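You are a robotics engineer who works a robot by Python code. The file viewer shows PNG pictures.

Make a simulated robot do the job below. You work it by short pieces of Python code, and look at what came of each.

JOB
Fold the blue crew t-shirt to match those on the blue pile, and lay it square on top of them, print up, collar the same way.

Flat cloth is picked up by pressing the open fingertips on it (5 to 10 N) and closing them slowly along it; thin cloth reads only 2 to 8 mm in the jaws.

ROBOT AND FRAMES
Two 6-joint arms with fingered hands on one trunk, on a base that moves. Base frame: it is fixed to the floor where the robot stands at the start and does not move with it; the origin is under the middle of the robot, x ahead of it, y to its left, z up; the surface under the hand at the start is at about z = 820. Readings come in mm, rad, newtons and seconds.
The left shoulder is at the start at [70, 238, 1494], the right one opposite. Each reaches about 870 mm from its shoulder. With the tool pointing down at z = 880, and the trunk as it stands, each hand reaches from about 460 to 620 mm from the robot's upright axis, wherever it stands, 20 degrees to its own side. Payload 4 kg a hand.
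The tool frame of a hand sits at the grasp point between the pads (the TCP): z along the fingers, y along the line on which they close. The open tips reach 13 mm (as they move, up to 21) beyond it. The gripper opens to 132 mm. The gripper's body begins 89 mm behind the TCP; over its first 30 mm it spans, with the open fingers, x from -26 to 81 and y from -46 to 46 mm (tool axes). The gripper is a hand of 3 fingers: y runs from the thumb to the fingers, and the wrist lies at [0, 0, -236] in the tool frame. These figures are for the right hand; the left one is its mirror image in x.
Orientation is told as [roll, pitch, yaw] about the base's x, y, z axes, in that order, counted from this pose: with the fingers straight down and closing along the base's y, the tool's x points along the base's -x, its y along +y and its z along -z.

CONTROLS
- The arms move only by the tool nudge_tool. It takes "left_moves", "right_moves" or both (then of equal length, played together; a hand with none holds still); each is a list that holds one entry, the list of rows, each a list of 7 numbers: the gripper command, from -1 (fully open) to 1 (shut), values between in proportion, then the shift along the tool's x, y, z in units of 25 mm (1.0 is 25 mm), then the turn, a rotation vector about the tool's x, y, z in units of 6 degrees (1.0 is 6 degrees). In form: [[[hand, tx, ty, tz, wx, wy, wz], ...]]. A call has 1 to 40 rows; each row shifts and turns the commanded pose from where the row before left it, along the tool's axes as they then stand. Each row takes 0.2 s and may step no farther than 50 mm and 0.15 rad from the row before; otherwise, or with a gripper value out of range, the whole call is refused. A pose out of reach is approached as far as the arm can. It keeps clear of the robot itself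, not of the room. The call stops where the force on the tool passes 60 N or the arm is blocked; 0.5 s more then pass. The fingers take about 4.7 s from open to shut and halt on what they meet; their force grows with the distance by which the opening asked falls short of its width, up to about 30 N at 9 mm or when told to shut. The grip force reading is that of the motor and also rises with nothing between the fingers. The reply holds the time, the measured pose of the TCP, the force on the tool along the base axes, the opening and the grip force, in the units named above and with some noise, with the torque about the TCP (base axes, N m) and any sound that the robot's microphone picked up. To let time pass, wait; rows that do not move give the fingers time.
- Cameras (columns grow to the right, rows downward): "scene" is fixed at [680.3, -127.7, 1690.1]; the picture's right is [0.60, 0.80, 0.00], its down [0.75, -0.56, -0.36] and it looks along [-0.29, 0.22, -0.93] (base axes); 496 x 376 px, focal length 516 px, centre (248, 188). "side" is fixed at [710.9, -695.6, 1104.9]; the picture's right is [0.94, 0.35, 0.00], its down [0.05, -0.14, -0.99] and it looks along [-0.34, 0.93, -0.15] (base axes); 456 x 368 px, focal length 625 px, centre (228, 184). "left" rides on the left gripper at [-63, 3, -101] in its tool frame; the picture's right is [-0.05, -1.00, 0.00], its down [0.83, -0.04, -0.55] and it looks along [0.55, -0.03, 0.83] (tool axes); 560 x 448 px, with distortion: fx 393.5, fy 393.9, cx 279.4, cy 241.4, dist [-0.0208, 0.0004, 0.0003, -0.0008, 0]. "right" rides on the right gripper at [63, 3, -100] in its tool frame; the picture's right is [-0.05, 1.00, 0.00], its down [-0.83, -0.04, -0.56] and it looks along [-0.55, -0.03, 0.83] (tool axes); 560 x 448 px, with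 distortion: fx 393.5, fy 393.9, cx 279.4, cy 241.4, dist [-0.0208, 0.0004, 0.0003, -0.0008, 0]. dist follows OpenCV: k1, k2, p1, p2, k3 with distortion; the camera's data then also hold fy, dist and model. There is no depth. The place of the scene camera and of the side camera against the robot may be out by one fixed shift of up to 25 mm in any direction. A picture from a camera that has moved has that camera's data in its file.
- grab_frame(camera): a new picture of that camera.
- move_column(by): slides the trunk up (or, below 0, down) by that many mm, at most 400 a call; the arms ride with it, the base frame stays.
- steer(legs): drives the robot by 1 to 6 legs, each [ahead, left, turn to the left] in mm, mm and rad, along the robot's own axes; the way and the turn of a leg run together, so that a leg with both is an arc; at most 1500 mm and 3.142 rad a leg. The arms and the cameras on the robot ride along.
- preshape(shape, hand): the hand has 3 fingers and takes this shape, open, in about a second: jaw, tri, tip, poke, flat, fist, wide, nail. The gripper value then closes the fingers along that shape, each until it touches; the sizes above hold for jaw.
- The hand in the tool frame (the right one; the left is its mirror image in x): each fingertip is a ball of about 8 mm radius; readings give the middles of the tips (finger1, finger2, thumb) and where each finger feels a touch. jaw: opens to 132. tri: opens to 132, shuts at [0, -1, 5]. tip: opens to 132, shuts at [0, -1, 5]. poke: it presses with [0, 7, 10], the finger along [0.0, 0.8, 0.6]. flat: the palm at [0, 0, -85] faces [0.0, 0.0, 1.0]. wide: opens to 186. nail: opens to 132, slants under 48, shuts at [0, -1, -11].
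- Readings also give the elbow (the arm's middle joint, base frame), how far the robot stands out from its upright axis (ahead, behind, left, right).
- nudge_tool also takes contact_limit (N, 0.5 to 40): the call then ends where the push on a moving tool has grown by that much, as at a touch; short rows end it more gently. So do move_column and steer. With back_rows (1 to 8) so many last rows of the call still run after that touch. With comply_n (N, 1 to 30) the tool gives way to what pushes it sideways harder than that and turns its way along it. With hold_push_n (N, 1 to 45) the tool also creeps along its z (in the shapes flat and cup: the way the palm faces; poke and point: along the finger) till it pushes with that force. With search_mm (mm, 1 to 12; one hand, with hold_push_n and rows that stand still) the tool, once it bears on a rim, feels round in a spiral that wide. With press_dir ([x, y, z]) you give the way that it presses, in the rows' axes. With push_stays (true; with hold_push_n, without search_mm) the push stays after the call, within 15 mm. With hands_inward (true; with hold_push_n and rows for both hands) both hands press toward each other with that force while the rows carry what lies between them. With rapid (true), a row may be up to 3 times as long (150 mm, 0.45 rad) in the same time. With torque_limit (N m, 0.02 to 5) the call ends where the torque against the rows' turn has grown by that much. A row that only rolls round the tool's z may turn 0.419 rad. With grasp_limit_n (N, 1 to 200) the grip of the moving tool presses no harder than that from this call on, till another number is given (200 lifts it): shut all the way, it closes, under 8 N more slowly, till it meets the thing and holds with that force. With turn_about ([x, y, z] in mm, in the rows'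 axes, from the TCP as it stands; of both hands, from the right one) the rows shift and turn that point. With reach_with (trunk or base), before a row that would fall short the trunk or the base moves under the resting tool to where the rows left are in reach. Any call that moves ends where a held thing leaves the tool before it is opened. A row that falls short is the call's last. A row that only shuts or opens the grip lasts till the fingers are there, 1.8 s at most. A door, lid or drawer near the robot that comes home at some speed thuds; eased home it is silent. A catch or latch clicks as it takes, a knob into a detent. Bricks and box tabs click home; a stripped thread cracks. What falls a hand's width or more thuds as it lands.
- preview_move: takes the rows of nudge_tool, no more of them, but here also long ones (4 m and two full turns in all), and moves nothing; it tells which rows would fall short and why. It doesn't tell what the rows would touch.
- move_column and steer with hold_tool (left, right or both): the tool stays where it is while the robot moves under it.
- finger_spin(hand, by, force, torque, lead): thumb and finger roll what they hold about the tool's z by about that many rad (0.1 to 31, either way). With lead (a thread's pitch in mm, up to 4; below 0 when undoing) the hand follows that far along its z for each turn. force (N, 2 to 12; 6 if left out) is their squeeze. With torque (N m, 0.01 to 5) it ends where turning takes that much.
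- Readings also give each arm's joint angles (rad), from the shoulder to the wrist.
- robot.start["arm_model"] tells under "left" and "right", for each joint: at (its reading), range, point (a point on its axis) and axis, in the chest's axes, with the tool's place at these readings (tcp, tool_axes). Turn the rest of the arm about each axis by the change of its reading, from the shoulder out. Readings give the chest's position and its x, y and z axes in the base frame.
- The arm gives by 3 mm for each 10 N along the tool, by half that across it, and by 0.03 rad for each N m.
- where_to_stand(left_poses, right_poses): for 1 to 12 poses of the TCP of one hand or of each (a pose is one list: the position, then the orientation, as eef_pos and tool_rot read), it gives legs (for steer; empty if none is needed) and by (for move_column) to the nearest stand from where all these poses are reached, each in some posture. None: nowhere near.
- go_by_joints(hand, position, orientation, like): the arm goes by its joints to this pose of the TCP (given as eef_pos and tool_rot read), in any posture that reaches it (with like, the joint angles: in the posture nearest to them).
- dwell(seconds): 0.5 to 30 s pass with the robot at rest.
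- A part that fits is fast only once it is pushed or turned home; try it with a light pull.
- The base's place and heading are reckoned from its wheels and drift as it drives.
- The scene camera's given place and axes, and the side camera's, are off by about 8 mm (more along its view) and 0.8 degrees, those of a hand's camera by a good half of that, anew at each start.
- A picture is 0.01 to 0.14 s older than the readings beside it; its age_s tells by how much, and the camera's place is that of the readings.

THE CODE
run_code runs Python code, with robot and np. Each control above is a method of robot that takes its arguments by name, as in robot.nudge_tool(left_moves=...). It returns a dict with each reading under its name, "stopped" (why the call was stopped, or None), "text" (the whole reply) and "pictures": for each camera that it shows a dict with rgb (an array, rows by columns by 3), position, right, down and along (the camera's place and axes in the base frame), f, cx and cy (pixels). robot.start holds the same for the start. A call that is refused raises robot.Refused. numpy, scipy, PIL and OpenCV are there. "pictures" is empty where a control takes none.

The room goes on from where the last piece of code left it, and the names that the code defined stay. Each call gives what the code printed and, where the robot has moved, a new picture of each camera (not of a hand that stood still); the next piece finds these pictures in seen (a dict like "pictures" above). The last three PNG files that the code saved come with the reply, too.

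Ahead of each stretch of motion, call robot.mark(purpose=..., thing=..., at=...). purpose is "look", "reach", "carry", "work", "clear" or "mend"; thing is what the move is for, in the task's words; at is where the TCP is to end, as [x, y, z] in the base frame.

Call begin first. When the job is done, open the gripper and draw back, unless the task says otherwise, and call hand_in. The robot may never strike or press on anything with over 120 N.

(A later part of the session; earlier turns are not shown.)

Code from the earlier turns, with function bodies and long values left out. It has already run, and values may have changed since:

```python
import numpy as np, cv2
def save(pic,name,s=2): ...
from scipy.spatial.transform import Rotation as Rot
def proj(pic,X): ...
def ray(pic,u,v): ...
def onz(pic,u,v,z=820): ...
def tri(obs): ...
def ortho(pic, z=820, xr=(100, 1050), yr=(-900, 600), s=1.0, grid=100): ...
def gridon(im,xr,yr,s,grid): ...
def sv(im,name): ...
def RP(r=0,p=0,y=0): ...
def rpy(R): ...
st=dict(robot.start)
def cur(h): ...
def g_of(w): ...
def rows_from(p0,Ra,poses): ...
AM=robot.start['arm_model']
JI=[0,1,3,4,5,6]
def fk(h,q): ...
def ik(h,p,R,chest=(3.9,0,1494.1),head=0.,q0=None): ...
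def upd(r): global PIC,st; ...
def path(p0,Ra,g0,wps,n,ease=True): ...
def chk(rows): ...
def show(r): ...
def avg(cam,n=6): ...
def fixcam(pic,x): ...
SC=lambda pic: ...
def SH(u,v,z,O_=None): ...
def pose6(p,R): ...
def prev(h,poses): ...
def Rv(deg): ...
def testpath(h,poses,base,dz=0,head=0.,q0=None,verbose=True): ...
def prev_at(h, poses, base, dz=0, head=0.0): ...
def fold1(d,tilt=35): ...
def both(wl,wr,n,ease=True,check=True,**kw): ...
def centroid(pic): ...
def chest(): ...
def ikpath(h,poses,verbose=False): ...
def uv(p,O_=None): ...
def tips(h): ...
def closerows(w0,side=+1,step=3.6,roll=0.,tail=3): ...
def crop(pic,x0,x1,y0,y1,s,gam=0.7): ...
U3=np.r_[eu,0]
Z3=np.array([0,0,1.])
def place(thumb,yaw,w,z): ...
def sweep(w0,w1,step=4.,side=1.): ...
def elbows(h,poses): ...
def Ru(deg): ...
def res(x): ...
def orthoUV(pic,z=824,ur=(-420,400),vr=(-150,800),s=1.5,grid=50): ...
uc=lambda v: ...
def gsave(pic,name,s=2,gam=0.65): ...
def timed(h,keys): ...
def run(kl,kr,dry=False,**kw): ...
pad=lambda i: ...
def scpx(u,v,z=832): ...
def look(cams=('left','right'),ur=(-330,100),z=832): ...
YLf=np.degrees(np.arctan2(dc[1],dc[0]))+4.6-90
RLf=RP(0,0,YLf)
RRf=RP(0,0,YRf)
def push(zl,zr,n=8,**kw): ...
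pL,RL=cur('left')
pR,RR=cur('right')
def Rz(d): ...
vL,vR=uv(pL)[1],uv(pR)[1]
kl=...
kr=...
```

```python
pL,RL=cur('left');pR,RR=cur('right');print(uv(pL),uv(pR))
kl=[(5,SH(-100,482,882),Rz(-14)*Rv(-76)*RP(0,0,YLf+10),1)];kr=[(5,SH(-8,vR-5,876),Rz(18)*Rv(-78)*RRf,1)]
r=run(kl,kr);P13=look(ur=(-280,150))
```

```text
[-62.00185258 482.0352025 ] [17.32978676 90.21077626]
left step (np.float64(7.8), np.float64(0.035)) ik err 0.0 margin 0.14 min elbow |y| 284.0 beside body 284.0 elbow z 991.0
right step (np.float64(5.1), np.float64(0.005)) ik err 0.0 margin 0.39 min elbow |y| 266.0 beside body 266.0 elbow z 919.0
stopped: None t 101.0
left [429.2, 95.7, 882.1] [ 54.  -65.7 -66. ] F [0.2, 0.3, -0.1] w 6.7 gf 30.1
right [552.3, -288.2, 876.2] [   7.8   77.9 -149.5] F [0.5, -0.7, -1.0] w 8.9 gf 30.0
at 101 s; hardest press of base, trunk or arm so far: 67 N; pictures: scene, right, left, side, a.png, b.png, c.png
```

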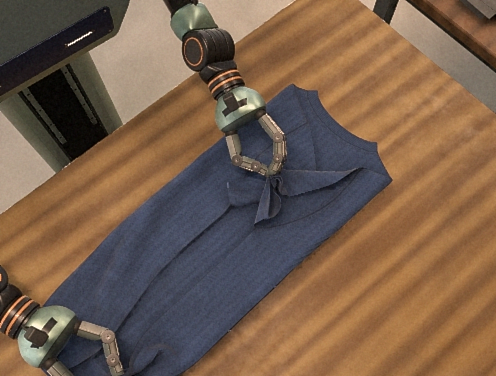

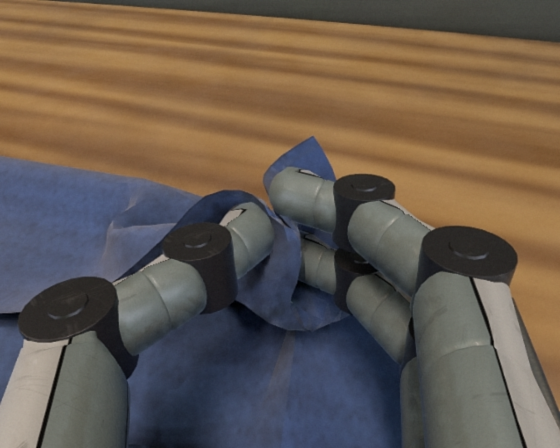

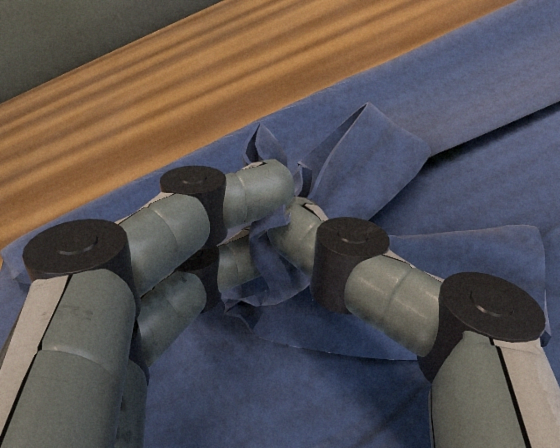

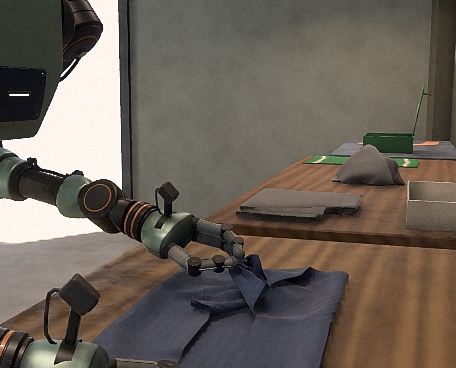

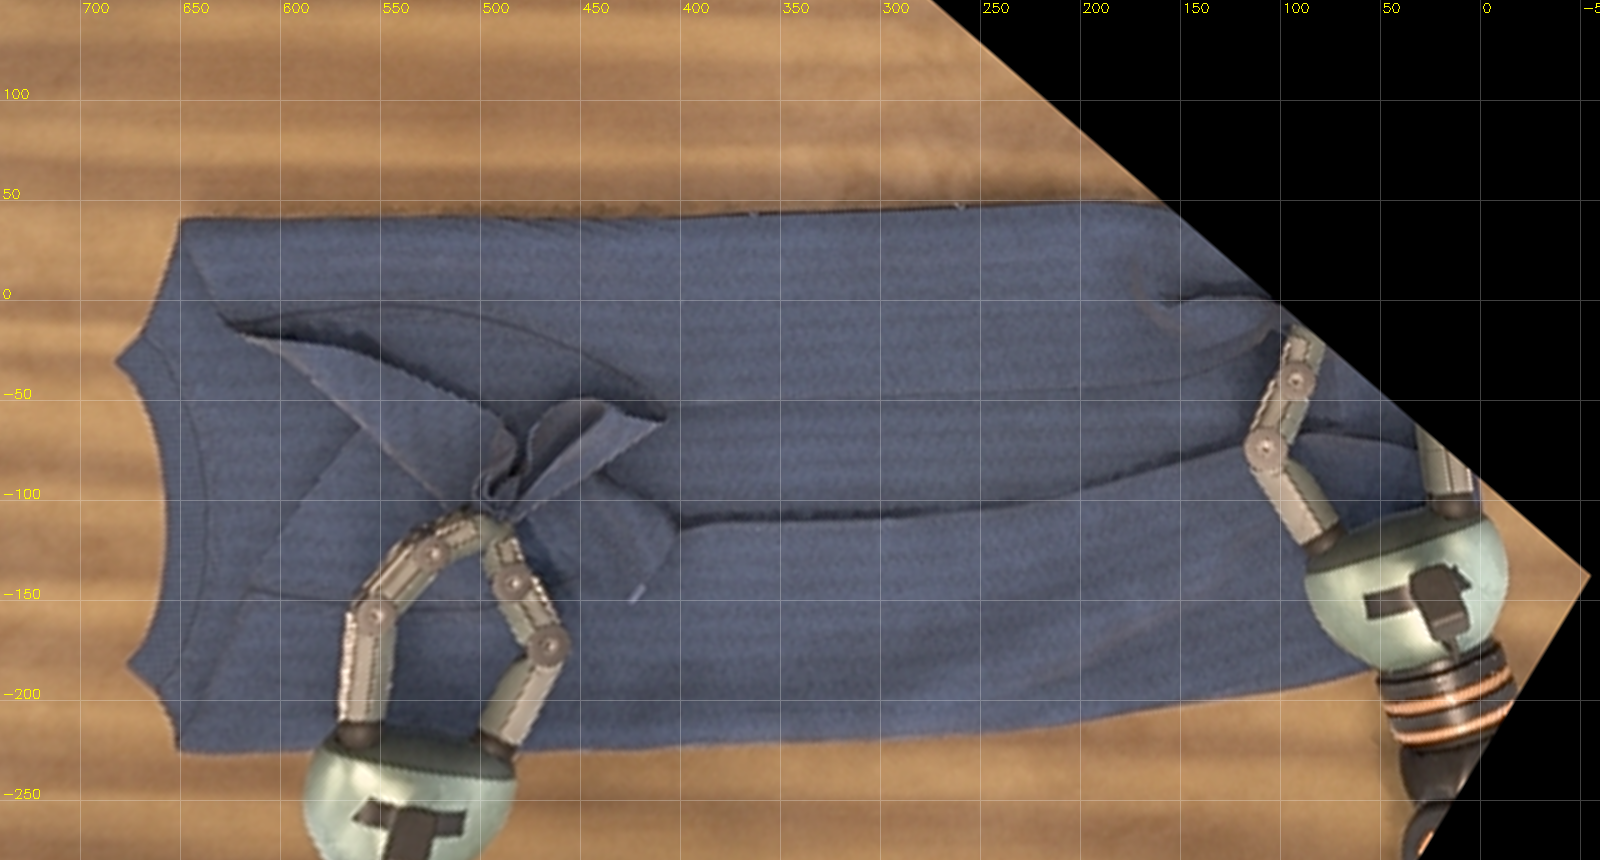

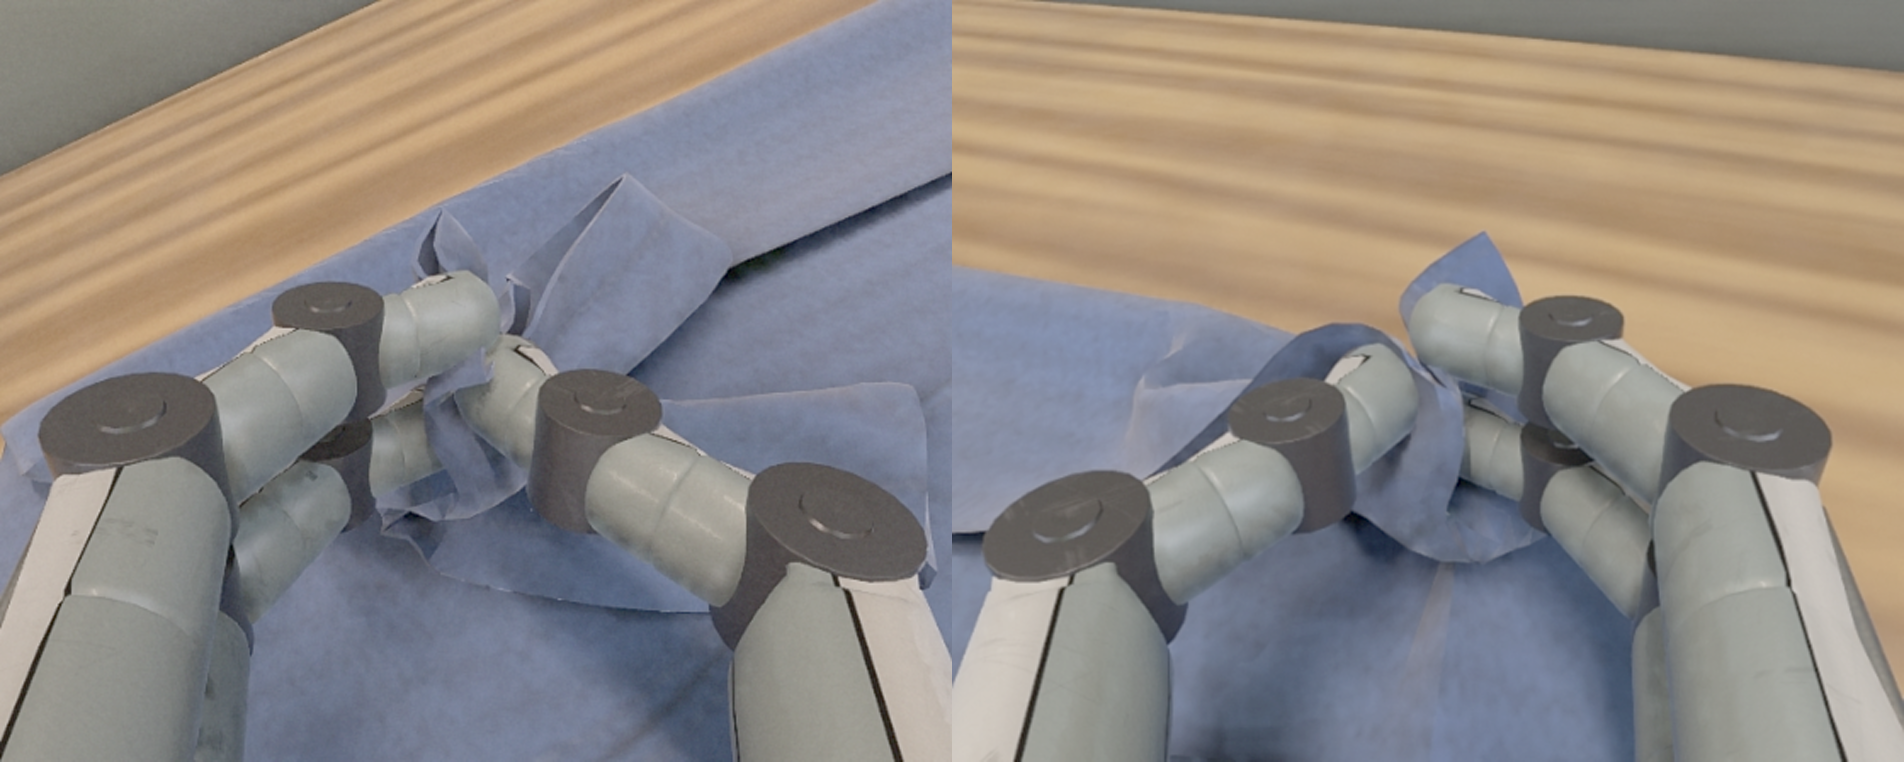

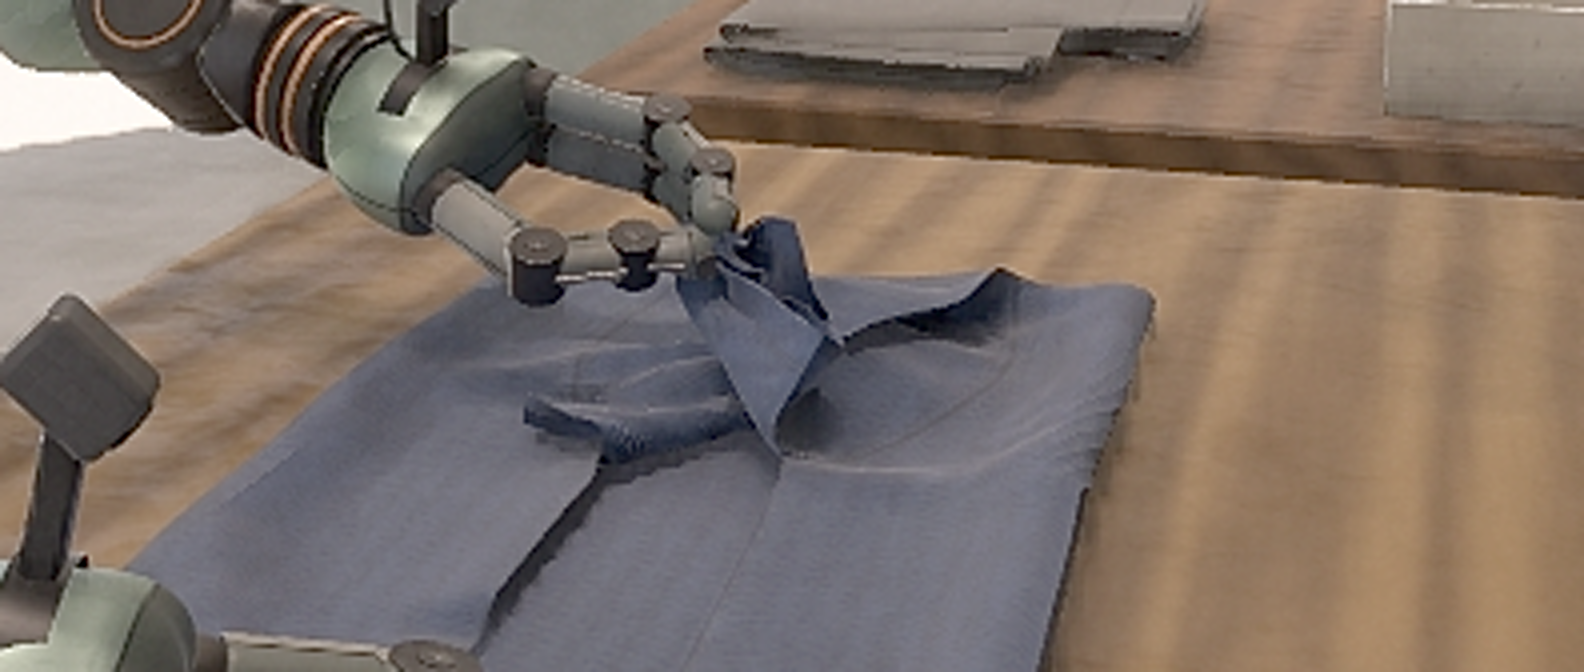

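```python
pL,RL=cur('left');pR,RR=cur('right');g6=g_of(66)
kl=[(7,pL-U3*10+Z3*3,RL,g_of(36)),(13,pL-U3*62+Z3*22,Rv(14)*RL,g6)]
kr=[(7,pR-U3*10,RR,g_of(36)),(13,pR-U3*70+Z3*22,Rv(14)*RR,g6)]
robot.mark(purpose='clear',thing='blue t-shirt: let go of the far side',at=kl[-1][1].round().tolist())
r=run(kl,kr);P13=look(ur=(-280,150))
```

```text
left step (np.float64(12.6), np.float64(0.041)) ik err 32.9 margin 0.0 min elbow |y| 284.0 beside body 284.0 elbow z 1015.0
right step (np.float64(14.8), np.float64(0.041)) ik err 0.0 margin 0.06 min elbow |y| 271.0 beside body 271.0 elbow z 926.0
left hand would fall short: row 11, 12, 13 (row 11: joint 3 at its end (1 is at the shoulder); short by 12.0 mm and 0.052 rad; the last pose is in reach with the trunk moved by 50.0 mm; with reach_with the robot looks for a place from which the rows are in reach)
left fingertips at the last pose, as now bent (base frame): [[376.0, 92.0, 914.0], [369.0, 103.0, 894.0], [366.0, 87.0, 903.0]]
right fingertips at the last pose, as now bent (base frame): [[493.0, -298.0, 907.0], [485.0, -302.0, 885.0], [481.0, -287.0, 898.0]]
Traceback (most recent call last):
  File "code46", line 6, in <module>
    r=run(kl,kr);P13=look(ur=(-280,150))
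  File "code27", line 21, in run
    if not dry: raise RuntimeError('short')
                ^^^^^^^^^^^^^^^^^^^^^^^^^^^
RuntimeError: short
at 101 s; hardest press of base, trunk or arm so far: 67 N; pictures: scene, side
```

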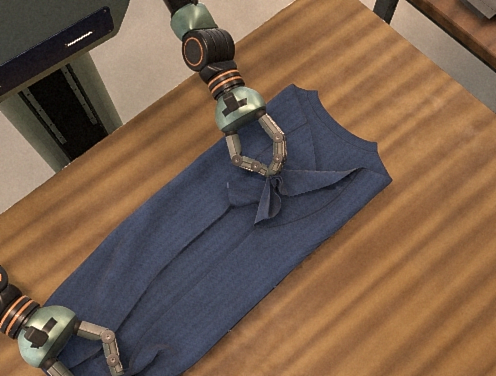

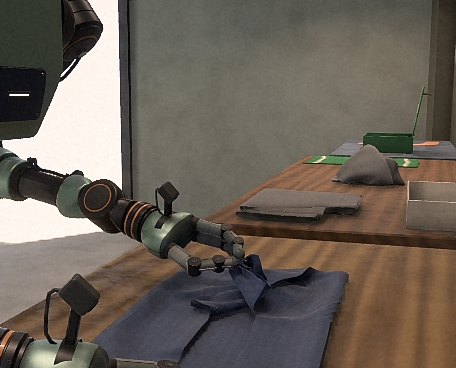

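```python
kl=[(7,pL-U3*10+Z3*2,RL,g_of(36)),(13,pL-U3*58+Z3*8,Rz(-4)*RL,g6)]
kr=[(7,pR-U3*10,RR,g_of(36)),(13,pR-U3*70+Z3*14,Rv(6)*RR,g6)]
r=run(kl,kr);P13=look(ur=(-280,150))
```

```text
left step (np.float64(11.0), np.float64(0.012)) ik err 3.6 margin 0.0 min elbow |y| 283.0 beside body 283.0 elbow z 1015.0
right step (np.float64(14.2), np.float64(0.017)) ik err 0.0 margin 0.16 min elbow |y| 271.0 beside body 271.0 elbow z 926.0
left hand would fall short: row 11, 12, 13 (row 11: the arm can't take that pose from this posture; short by 6.0 mm and 0.0 rad; the last pose is in reach with the trunk moved by 50.0 mm; with reach_with the robot looks for a place from which the rows are in reach)
left fingertips at the last pose, as now bent (base frame): [[378.0, 91.0, 902.0], [376.0, 103.0, 881.0], [370.0, 88.0, 889.0]]
right fingertips at the last pose, as now bent (base frame): [[492.0, -298.0, 901.0], [487.0, -301.0, 877.0], [481.0, -287.0, 890.0]]
Traceback (most recent call last):
  File "code47", line 4, in <module>
    r=run(kl,kr);P13=look(ur=(-280,150))
  File "code27", line 21, in run
    if not dry: raise RuntimeError('short')
                ^^^^^^^^^^^^^^^^^^^^^^^^^^^
RuntimeError: short
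at 101 s; hardest press of base, trunk or arm so far: 67 N; pictures: scene, side
```

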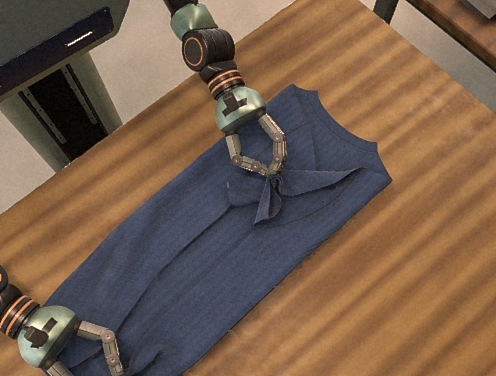

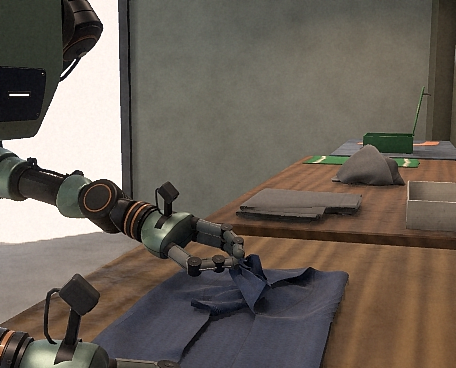

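```python
kl=[(7,pL-U3*10+Z3*2,RL,g_of(36)),(13,pL-U3*30+Z3*5,RL,g6)]
r=run(kl,kr);P13=look(ur=(-280,150))
```

```text
left step (np.float64(4.2), np.float64(0.0)) ik err 0.0 margin 0.09 min elbow |y| 281.0 beside body 281.0 elbow z 1016.0
right step (np.float64(14.2), np.float64(0.017)) ik err 0.0 margin 0.16 min elbow |y| 271.0 beside body 271.0 elbow z 926.0
stopped: None t 104.4
left [398.7, 93.7, 887.5] [ 53.5 -65.6 -65.5] F [0.0, 0.3, -0.2] w 65.0 gf 0.0
right [482.8, -293.4, 890.4] [  -1.3   72.6 -158.3] F [0.4, -0.9, -1.0] w 64.8 gf 0.1
at 104 s; hardest press of base, trunk or arm so far: 67 N; pictures: scene, right, left, side, a.png, b.png, c.png
```

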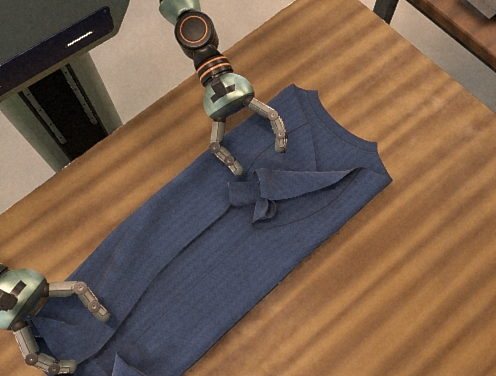

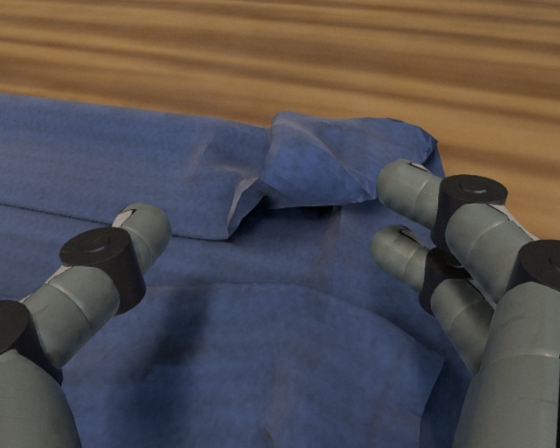

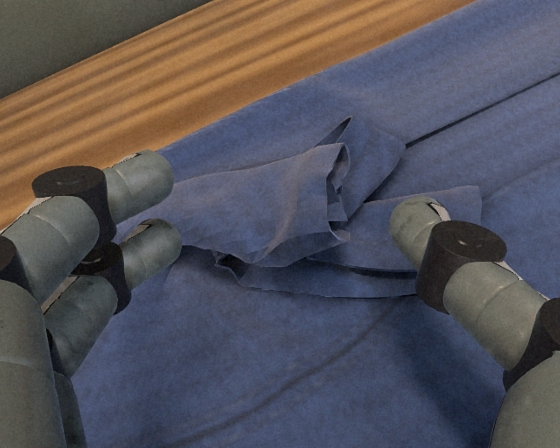

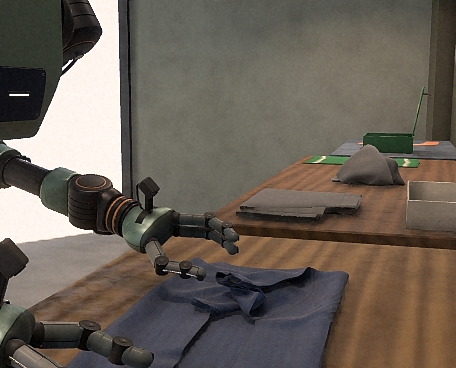

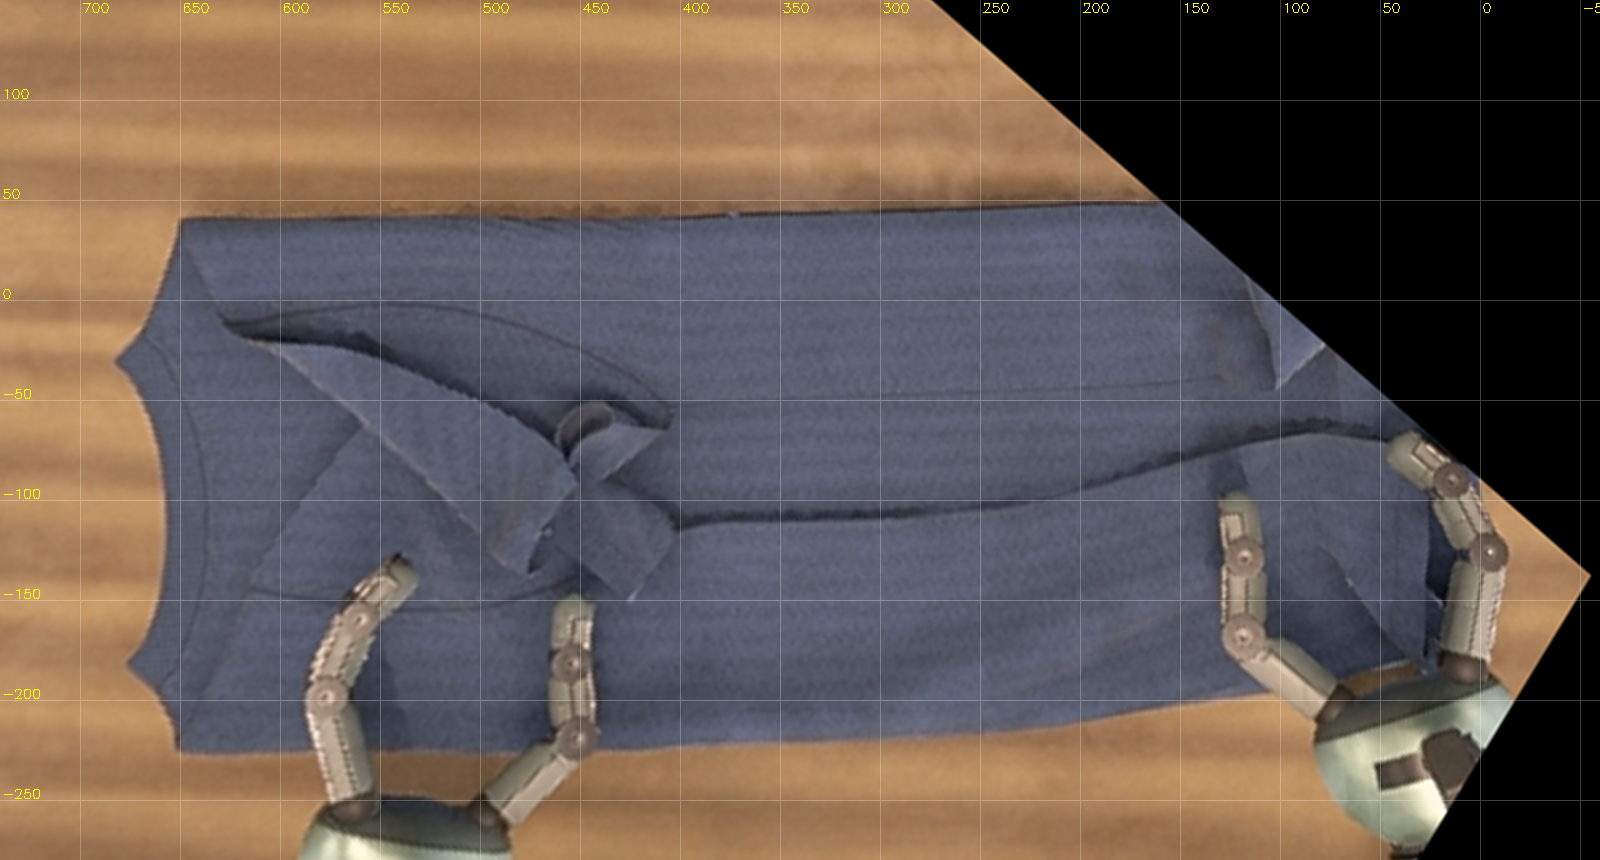

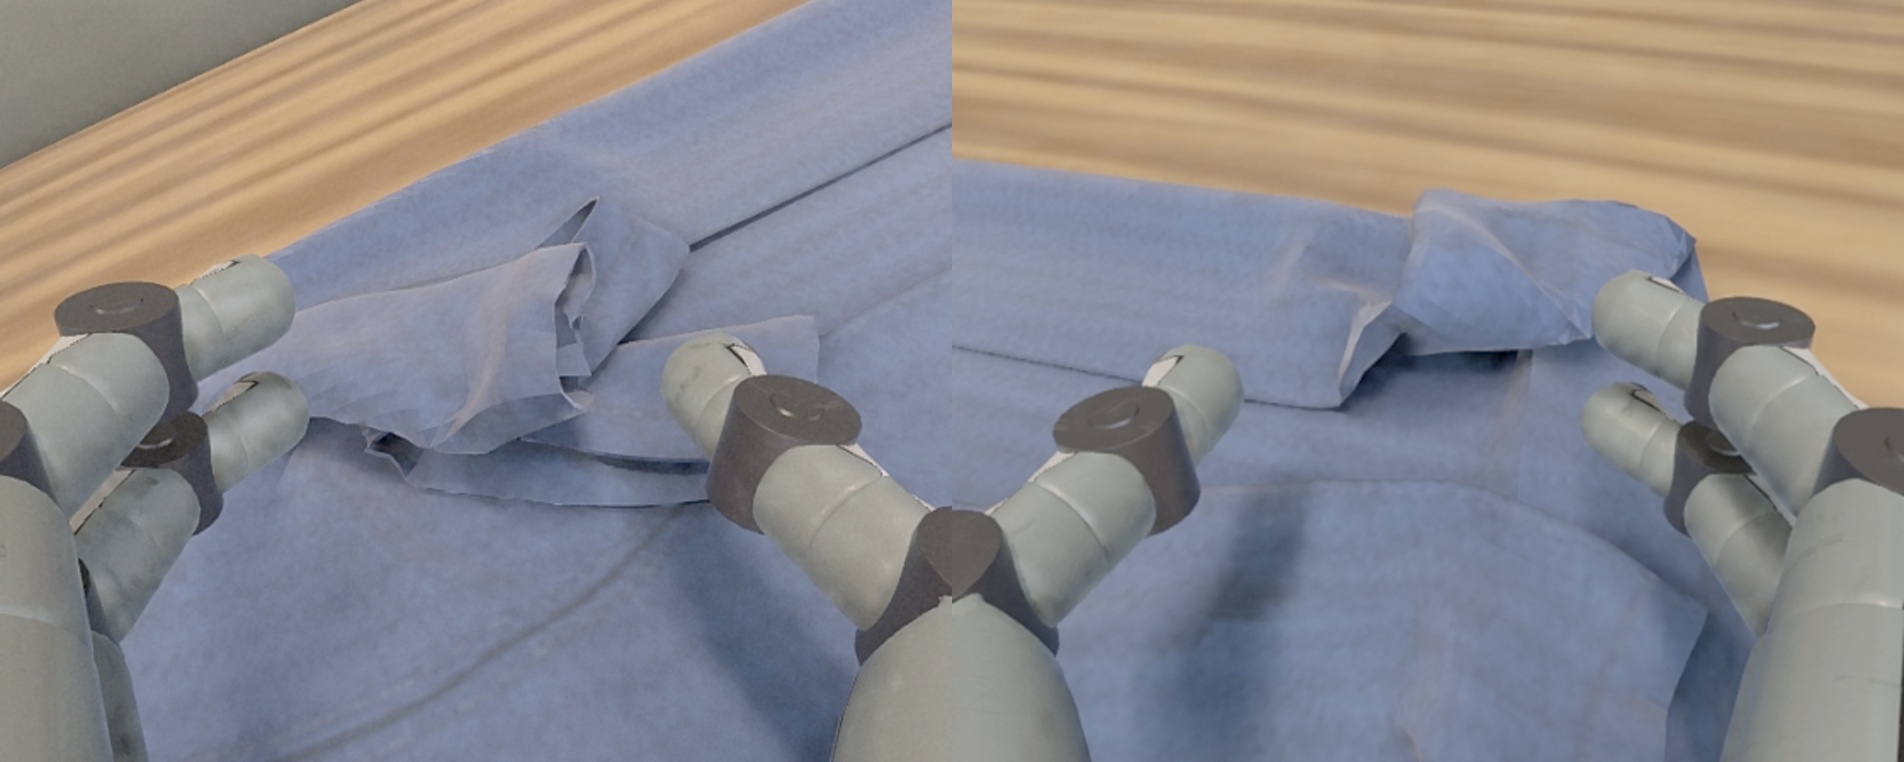

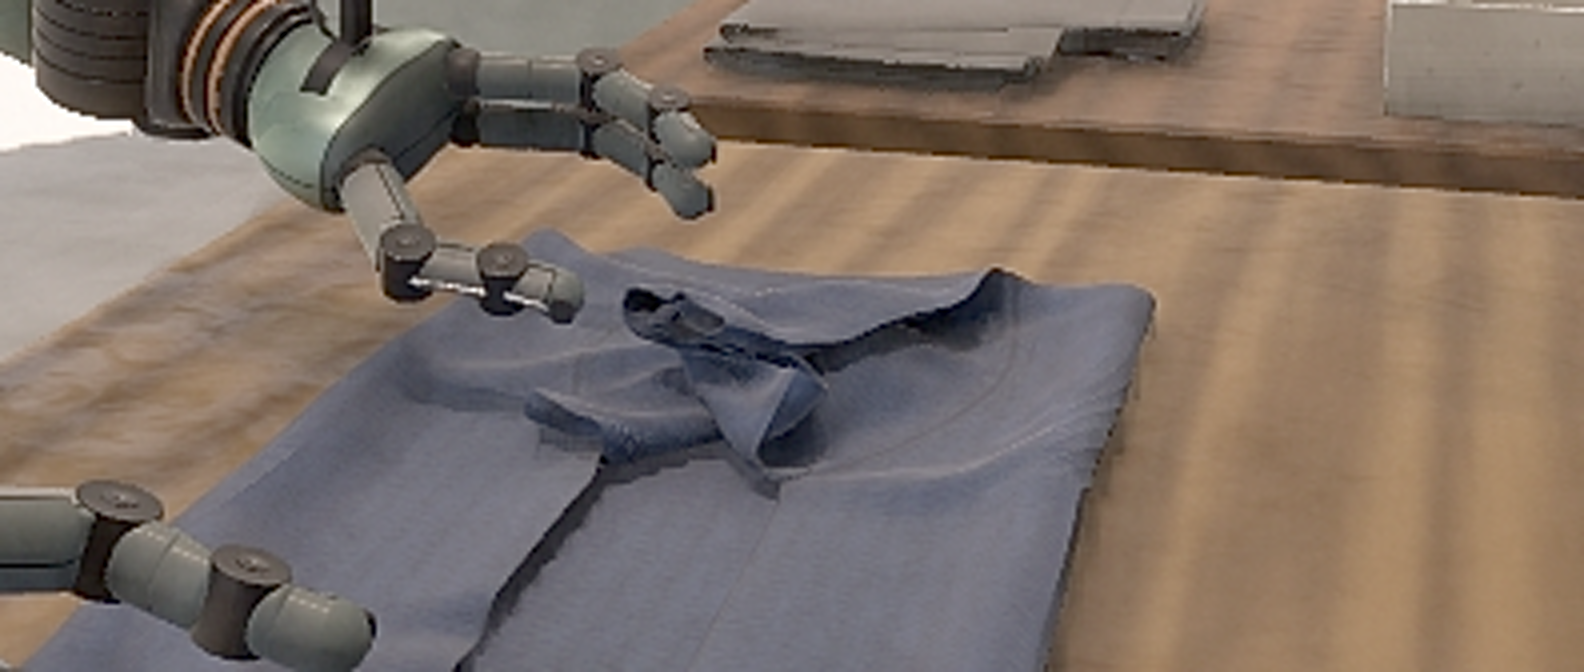

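```python
import re
def relpose(rel,R,dz):
    # a pose given in the robot's own axes for trunk offset dz, moved into the present stand
    bx,by,bh=st['robot x, y, heading'];cz=st['chest position'][2]
    Z=Rot.from_euler('z',bh);return Z.apply(np.array(rel,float))+[bx,by,cz-(1494+dz)],Z*R
def inner(h,x,z,R,dz,y0=260,y1=-60):
    sg=1 if h=='left' else -1
    mid=relpose([480,sg*300,1494+dz-420],RP(0,-40,-90 if h=='right' else -20) if False else Rot.from_euler('y',-35,degrees=True)*R,dz)
    ps=[mid,relpose([x,sg*y0,z],R,dz),relpose([x,sg*y1,z],R,dz)]
    t=prev(h,ps);m=re.search(r'row ([\d, ]+) \(row (\d+): (.*?); short by ([\d.]+)',t)
    if not m:return y1,'ok'
    return (y1+float(m.group(4)) if m.group(2)=='3' else None),m.group(2)+m.group(3)[:28]
for dz in (0,-150):
  for x in (300,380,440,500,550,600,640):
    print(dz,x,inner('right',x,838,RP(0,0,-130),dz),inner('left',x,838,RP(0,0,-60),dz))
```

```text
0 300 (183.0, '3the arm would meet the robot') (None, "1the arm can't take that pose")
0 380 (169.0, '3the arm would meet the robot') (None, "1the arm can't take that pose")
0 440 (157.0, '3the arm would meet the robot') (None, "1the arm can't take that pose")
0 500 (134.0, '3the arm would meet the robot') (None, "1the arm can't take that pose")
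0 550 (156.0, '3the arm is stretched') (None, "1the arm can't take that pose")
0 600 (None, '2the arm is stretched') (None, "1the arm can't take that pose")
0 640 (None, '2the arm is stretched') (None, "1the arm can't take that pose")
-150 300 (210.0, '3the arm would meet the robot') (None, "1the arm can't take that pose")
-150 380 (197.0, '3the arm would meet the robot') (None, "1the arm can't take that pose")
-150 440 (187.0, '3the arm would meet the robot') (None, "1the arm can't take that pose")
-150 500 (176.0, '3the arm would meet the robot') (None, "1the arm can't take that pose")
-150 550 (144.0, '3the arm would meet the robot') (None, "1the arm can't take that pose")
-150 600 (76.0, '3the arm would meet the robot') (None, "1the arm can't take that pose")
-150 640 (112.0, '3the arm is stretched') (None, "1the arm can't take that pose")
at 104 s; hardest press of base, trunk or arm so far: 67 N; pictures: scene, side
```

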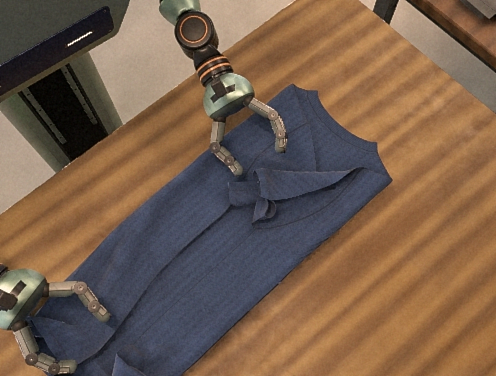

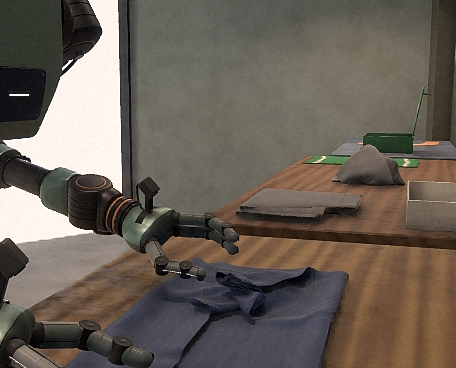

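```python
def qpose(h,q):
    p,Rm,_=fk(h,q);c=np.array(st['chest position']);A_=np.array(st['chest axes']).T
    return c+A_@p,Rot.from_matrix(A_@Rm)
q0=np.array(st['right_joint angles']);print(q0)
BND=[]
for q1 in (-0.9,-0.6,-0.3,0,0.2,0.4,0.5,0.6,0.7,0.8,0.9,1.0,1.2):
    def Q(q2): return np.array([q1,q2,0,1.3,q0[4],-0.9,q0[6]])
    way=[qpose('right',q0+(Q(0.15)-q0)*t) for t in (0.25,0.5,0.75,1)]
    q2s=np.arange(0.1,-0.41,-0.02)
    t=prev('right',way+[qpose('right',Q(a)) for a in q2s]);m=re.search(r'\(row (\d+): (.*?); short',t)
    if m: i=int(m.group(1))-5;print(q1,round(q2s[i],2) if i>=0 else None,m.group(2));BND.append((q1,q2s[i]+0.02))
    else: print(q1,'free');BND.append((q1,-0.4))
```

```text
[-0.702  0.197  0.     2.363  0.733 -0.463  0.965]
-0.9 0.06 the arm would meet the robot's body
-0.6 -0.16 the arm would meet the robot's body
-0.3 -0.18 the arm would meet the robot's body
0 -0.18 the arm would meet the robot's body
0.2 -0.18 the arm would meet the robot's body
0.4 -0.2 the arm would meet the robot's body
0.5 -0.24 the arm would meet the robot's body
0.6 -0.26 the arm would meet the robot's body
0.7 -0.28 the arm would meet the robot's body
0.8 -0.32 the arm would meet the robot's body
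0.9 -0.34 the arm would meet the robot's body
1.0 -0.36 the arm would meet the robot's body
1.2 -0.4 the arm would meet the robot's body
at 104 s; hardest press of base, trunk or arm so far: 67 N; pictures: scene, side
```

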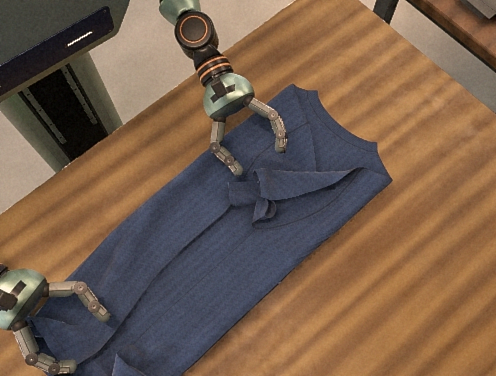

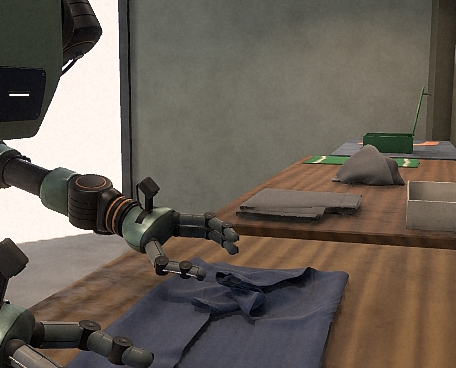

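```python
from scipy.optimize import minimize
def b2(q1): return np.interp(q1,[-0.9,-0.6,0.3,0.5,0.8,1.2],[-0.10,-0.14,-0.16,-0.22,-0.30,-0.38])
def rod(a,t):
    K=np.array([[0,-a[2],a[1]],[a[2],0,-a[0]],[-a[1],a[0],0]]);return np.eye(3)+np.sin(t)*K+(1-np.cos(t))*K@K
_AX={h:[np.array(a,float)/max(np.linalg.norm(a),1e-9) for a in AM[h]['axis']] for h in AM};_PT={h:np.array(AM[h]['point'],float) for h in AM}
def fk(h,q):
    m=AM[h];Rr=np.eye(3);t=np.zeros(3);pts=[]
    for i in range(7):
        p=_PT[h][i];pts.append(Rr@p+t)
        if i==2: continue
        Rm=rod(_AX[h][i],q[i]-m['at'][i]);t=t+Rr@(p-Rm@p);Rr=Rr@Rm
    return Rr@np.array(m['tcp'])+t,Rr@np.array(m['tool_axes']).T,np.array(pts)
def q7(x): q=np.zeros(7);q[JI]=x;return q
def colgap(ub,hp): return -374-(ub-45*np.cos(hp)+85*abs(np.sin(hp)))
def stand(tL,tR,axL,axR,h0,wcl=4.,vmax=600,pref=None):
    """all in u,v,z ; ax: wanted closing axis (tool y)"""
    def un(x):
        ub,vb,hp,dz=x[0]*100,x[1]*100,x[2],x[3]*100;Z=rod([0,0,1],hp);o={}
        for h,xx in(('left',x[4:10]),('right',x[10:16])):
            p,Rm,pt=fk(h,q7(xx));c=np.array([ub,vb,1494+dz]);o[h]=(c+Z@(p+[4,0,0]),Z@Rm,c+pt@Z.T)
        return ub,vb,hp,dz,o
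    def cost(x):
        o=un(x)[4];c=0
        for h,ax in(('left',axL),('right',axR)):
            Rm=o[h][1];zt=np.array([0,0,-1.]) if pref is None else np.array(pref[h],float)
            c+=np.sum((Rm[:,2]-zt)**2)+wcl*Rm[2,1]**2+1.0*np.sum((Rm[:2,1]-np.array(ax))**2)
        return c+1e-4*x[3]**2
    def eq(x):
        o=un(x)[4];return np.r_[o['left'][0]-tL,o['right'][0]-tR]/100
    def iq(x):
        ub,vb,hp,dz,o=un(x)
        return np.r_[x[5]-b2(x[4])-0.03,x[11]-b2(x[10])-0.03,(colgap(ub,hp)-30)/100,(vmax-vb)/100,(o['left'][2][3][2]-920)/100,(o['right'][2][3][2]-920)/100]
    bd=[(-9,-3),(-9,12),(-1.6,1.6),(-3.5,0)]
    for h in('left','right'): bd+=[(AM[h]['range'][i][0]+(0.3 if i==3 else 0.08),AM[h]['range'][i][1]-0.08) for i in JI]
    def y7(h,ax):
        yaw=np.arctan2(ax[1],ax[0])-np.pi/2-h0
        yaw=(yaw+np.radians(270))%(2*np.pi)-np.radians(270)
        return 1.56+yaw if h=='left' else -1.55-yaw
    x0=np.r_[-4.5,(tL[1]+tR[1])/200-5*np.sin(h0),h0,-1,[.5,0,1,0,-1.5,y7('left',axL)],[.5,0,1,0,-1.5,y7('right',axR)]]
    s=minimize(cost,x0,method='SLSQP',bounds=bd,constraints=[dict(type='eq',fun=eq),dict(type='ineq',fun=iq)],options=dict(maxiter=200))
    ub,vb,hp,dz,o=un(s.x)
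    print(s.success,round(s.fun,3),'base u,v',round(ub),round(vb),'head',round(np.degrees(hp)),'dz',round(dz))
    for h,xx in(('left',s.x[4:10]),('right',s.x[10:16])):print('   ',h,'z',o[h][1][:,2].round(2),'y',o[h][1][:,1].round(2),'q',xx.round(2))
    return s.x
print('fold end, closing along v')
for du in (0,-100):
    stand(np.array([12+du,300,840]),np.array([-192+du,300,840]),(0,1),(0,1),-0.8,vmax=900)
print('hem, closing along u')
for du in (0,):
    stand(np.array([35,35,840]),np.array([-185,35,840]),(1,0),(1,0),-0.8)
    stand(np.array([-185,35,840]),np.array([35,35,840]),(1,0),(1,0),0.8)
```

```text
fold end, closing along v
True 0.12 base u,v -443 812 head -52 dz -272
    left z [ 0.08 -0.09 -0.99] y [ 0.03  1.   -0.08] q [ 1.15 -0.32  0.33 -0.17 -1.4   2.76]
    right z [ 0.23  0.07 -0.97] y [-0.06  1.    0.06] q [ 0.47 -0.18  1.55  0.06 -1.93 -2.42]
True 0.024 base u,v -454 852 head -60 dz -252
    left z [ 0.01 -0.04 -1.  ] y [ 0.    1.   -0.04] q [ 1.11 -0.32  0.33 -0.14 -1.43  2.91]
    right z [ 0.11  0.03 -0.99] y [-0.01  1.    0.03] q [ 0.5  -0.19  1.46 -0.07 -1.93 -2.56]
hem, closing along u
True 0.058 base u,v -435 513 head -47 dz -202
    left z [ 0.02 -0.19 -0.98] y [1.   0.01 0.01] q [ 1.02 -0.31  0.33 -0.09 -1.21  1.11]
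    right z [ 0.02  0.14 -0.99] y [ 1.   -0.01  0.02] q [ 0.43 -0.17  1.41 -0.04 -1.93 -0.74]
True 0.058 base u,v -435 -443 head 47 dz -202
    left z [ 0.02 -0.14 -0.99] y [1.   0.01 0.02] q [ 0.43 -0.17  1.41 -0.04 -1.93 -0.74]
    right z [ 0.02  0.19 -0.98] y [ 1.   -0.01  0.01] q [ 1.02 -0.31  0.33 -0.09 -1.21  1.11]
at 104 s; hardest press of base, trunk or arm so far: 67 N; pictures: none, as the robot has not moved
```

```python
def wts(lp,rp):
    a={}
    if lp:a['left_poses']=[pose6(*x) for x in lp]
    if rp:a['right_poses']=[pose6(*x) for x in rp]
    r=robot.where_to_stand(**a)
    if r['legs'] is None:return None
    x,y,h=st['robot x, y, heading']
    for l in r['legs']:
        x+=l[0]*np.cos(h)-l[1]*np.sin(h);y+=l[0]*np.sin(h)+l[1]*np.cos(h);h+=l[2]
    return uv(np.array([x,y,0])).round().tolist(),round(np.degrees(h)-4.6),round(st['chest position'][2]+r['by']-1494)
for v in (0,100,200,300,400,600):
    print(v,wts([(SH(12,v,840),Ru(-15)*RP(0,0,-60))],[(SH(-192,v,840),Ru(10)*Rv(-22)*RP(0,0,-60))]))
print('single far poses along the table')
for v in (-900,-600,-300,0,300,600,800,950,1100):
    print(v,wts([(SH(260,v,900),RP(0,0,-60))],None),wts(None,[(SH(260,v,900),RP(0,0,-60))]))
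```

```text
0 None
100 None
200 None
300 None
400 None
600 None
single far poses along the table
-900 ([-273.0, -925.0], -19, -169) ([-273.0, -925.0], 26, -169)
-600 ([-267.0, -850.0], -4, -169) ([-370.0, -241.0], 11, -369)
-300 ([-192.0, -856.0], -4, -269) ([-427.0, -10.0], 26, -369)
0 ([-433.0, -85.0], -35, -269) ([-403.0, 289.0], 26, -269)
300 ([-409.0, 214.0], -35, -269) ([-478.0, 295.0], 56, -269)
600 ([-403.0, 289.0], -19, -369) ([-461.0, 519.0], 56, -269)
800 ([-386.0, 513.0], -19, -269) ([-455.0, 594.0], 56, -269)
950 ([-380.0, 588.0], -19, -369) ([-321.0, 1336.0], 11, -269)
1100 ([-380.0, 588.0], -19, -369) ([-321.0, 1336.0], 11, -169)
at 104 s; hardest press of base, trunk or arm so far: 67 N; pictures: scene, side
```

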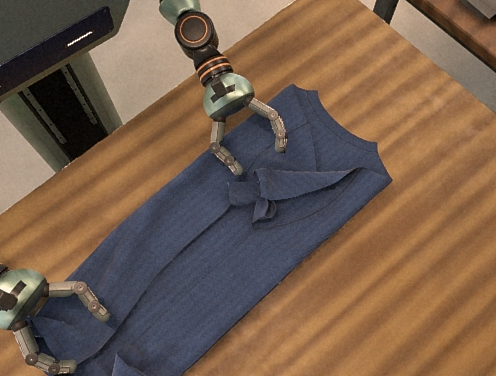

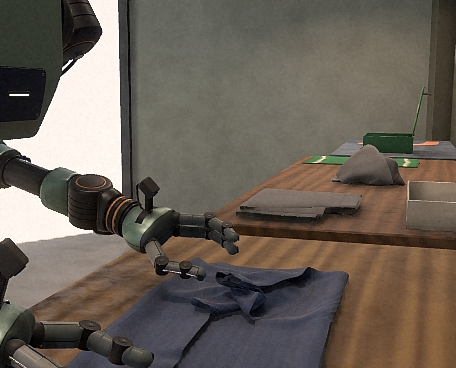

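```python
for (uc_,vc_,al) in [(-90,335,0),(-90,240,0),(-90,150,0),(-190,240,0),(-40,240,12),(-10,240,20),(-90,240,20)]:
    a=np.radians(al);d=np.array([np.cos(a),np.sin(a)]);n=np.array([-d[1],d[0]]);m=np.array([uc_,vc_])+n*15
    print('crease mid',uc_,vc_,'turn',al)
    stand(np.r_[m+d*105,840],np.r_[m-d*105,840],-n,n,-0.5,vmax=570,wcl=2)
```

```text
crease mid -90 335 turn 0
True 0.654 base u,v -411 570 head -32 dz 0
    left z [-0.28 -0.11 -0.95] y [ 0.06 -0.99  0.1 ] q [ 0.64 -0.23  0.33  0.1  -1.13 -0.87]
    right z [ 0.49  0.32 -0.81] y [-0.27  0.94  0.21] q [-0.42 -0.11  1.55  0.58 -0.97 -2.69]
crease mid -90 240 turn 0
True 0.379 base u,v -637 570 head -30 dz -241
    left z [ 0.29 -0.13 -0.95] y [-0.07 -0.99  0.11] q [ 1.08 -0.31  0.33 -0.28 -1.14 -0.76]
    right z [-0.39  0.18 -0.9 ] y [0.12 0.98 0.14] q [ 1.06 -0.32  0.33 -0.07 -1.85 -1.69]
crease mid -90 150 turn 0
True 0.307 base u,v -599 570 head -40 dz -282
    left z [ 0.25 -0.13 -0.96] y [-0.06 -0.99  0.12] q [ 1.16 -0.28  0.33 -0.24 -1.25 -0.64]
    right z [-0.3   0.19 -0.94] y [0.1  0.98 0.16] q [ 1.06 -0.32  0.49 -0.1  -1.93 -1.89]
crease mid -190 240 turn 0
True 0.29 base u,v -436 570 head -46 dz 0
    left z [-0.32 -0.03 -0.95] y [ 0.02 -1.    0.03] q [ 0.63 -0.22  0.33  0.12 -1.15 -0.65]
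    right z [ 0.35  0.14 -0.93] y [-0.09  0.99  0.12] q [-0.31 -0.12  1.58  0.27 -1.15 -2.59]
crease mid -40 240 turn 12
True 0.194 base u,v -482 570 head -28 dz -224
    left z [-0.18 -0.11 -0.98] y [ 0.24 -0.97  0.07] q [ 1.06 -0.32  0.33  0.06 -1.47 -0.57]
    right z [ 0.23  0.2  -0.95] y [-0.28  0.95  0.13] q [ 0.1  -0.13  1.92  0.17 -1.9  -2.25]
crease mid -10 240 turn 20
True 0.105 base u,v -475 570 head -27 dz -222
    left z [-0.13 -0.1  -0.99] y [ 0.36 -0.93  0.05] q [ 1.06 -0.32  0.33  0.01 -1.44 -0.46]
    right z [ 0.17  0.16 -0.97] y [-0.38  0.92  0.09] q [ 0.2  -0.13  1.79  0.1  -1.91 -2.36]
crease mid -90 240 turn 20
True 0.116 base u,v -484 570 head -33 dz -77
    left z [-0.15 -0.1  -0.98] y [ 0.35 -0.93  0.04] q [ 0.8  -0.27  0.33 -0.01 -1.2  -0.43]
    right z [ 0.2   0.16 -0.97] y [-0.38  0.92  0.08] q [ 0.   -0.12  1.56  0.12 -1.49 -2.53]
at 104 s; hardest press of base, trunk or arm so far: 67 N; pictures: none, as the robot has not moved
```

```python
Rr=P13['right'];sc=SC(P13['scene'])
sv(crop(Rr,180,480,80,280,5,.55),'a.png');sv(crop(P13['scene'],60,220,300,376,9,.6),'b.png');sv(crop(P13['left'],130,500,90,330,4,.55),'c.png')
for n,(x,y) in dict(edge=(228,240),k1=(255,180),top=(278,113),top2=(400,119),end=(437,142),low1=(270,207),low2=(375,203),crease=(200,116),crease0=(0,94)).items():
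    print(n,[uv(onz(Rr,x,y,z)).round().tolist() for z in (828,840,852,864)])
X,e=tri([(Rr,278,113),(sc,*proj(sc,SH(-43,101,832))[:2])]);print(uv(X),X[2],e)
X,e=tri([(Rr,255,180),(sc,*proj(sc,SH(-43,101,832))[:2])]);print(uv(X),X[2],e)
Lr=P13['left']
for n,a,b in [('wing tip',(342,144),(-94,452)),('low corner',(351,117),(-52,440)),('cuff',(349,238),(-136,478))]:
    X,e=tri([(Lr,*a),(sc,*proj(sc,SH(*b,832))[:2])]);print(n,uv(X),X[2],e)
```

```text
edge [[-42.0, 132.0], [-51.0, 127.0], [-59.0, 121.0], [-68.0, 116.0]]
k1 [[3.0, 134.0], [-9.0, 128.0], [-21.0, 123.0], [-33.0, 117.0]]
top [[70.0, 141.0], [53.0, 135.0], [35.0, 129.0], [18.0, 122.0]]
top2 [[81.0, 61.0], [63.0, 61.0], [45.0, 61.0], [26.0, 61.0]]
end [[62.0, 37.0], [46.0, 39.0], [29.0, 41.0], [12.0, 43.0]]
low1 [[-15.0, 119.0], [-26.0, 114.0], [-36.0, 110.0], [-47.0, 105.0]]
low2 [[2.0, 65.0], [-10.0, 65.0], [-22.0, 65.0], [-34.0, 64.0]]
crease [[55.0, 193.0], [39.0, 183.0], [23.0, 172.0], [7.0, 162.0]]
crease0 [[50.0, 365.0], [34.0, 341.0], [18.0, 317.0], [2.0, 293.0]]
[-29.12426577 108.33055479] 895.6494002159411 [np.float64(2.5730880340443094), np.float64(2.5730880340443267)]
[-37.14234824 110.52814374] 869.9321522719814 [np.float64(4.180109036465943), np.float64(4.180109036466009)]
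wing tip [-83.33213186 442.36931172] 871.8572085076396 [np.float64(0.5454038790689181), np.float64(0.5454038790688918)]
low corner [-47.68632978 429.0015059 ] 860.1732098006873 [np.float64(4.512792330066651), np.float64(4.512792330066769)]
cuff [-126.0042344   464.39976031] 868.0868717406133 [np.float64(3.515560533486956), np.float64(3.5155605334869895)]
at 104 s; hardest press of base, trunk or arm so far: 67 N; pictures: a.png, b.png, c.png
```

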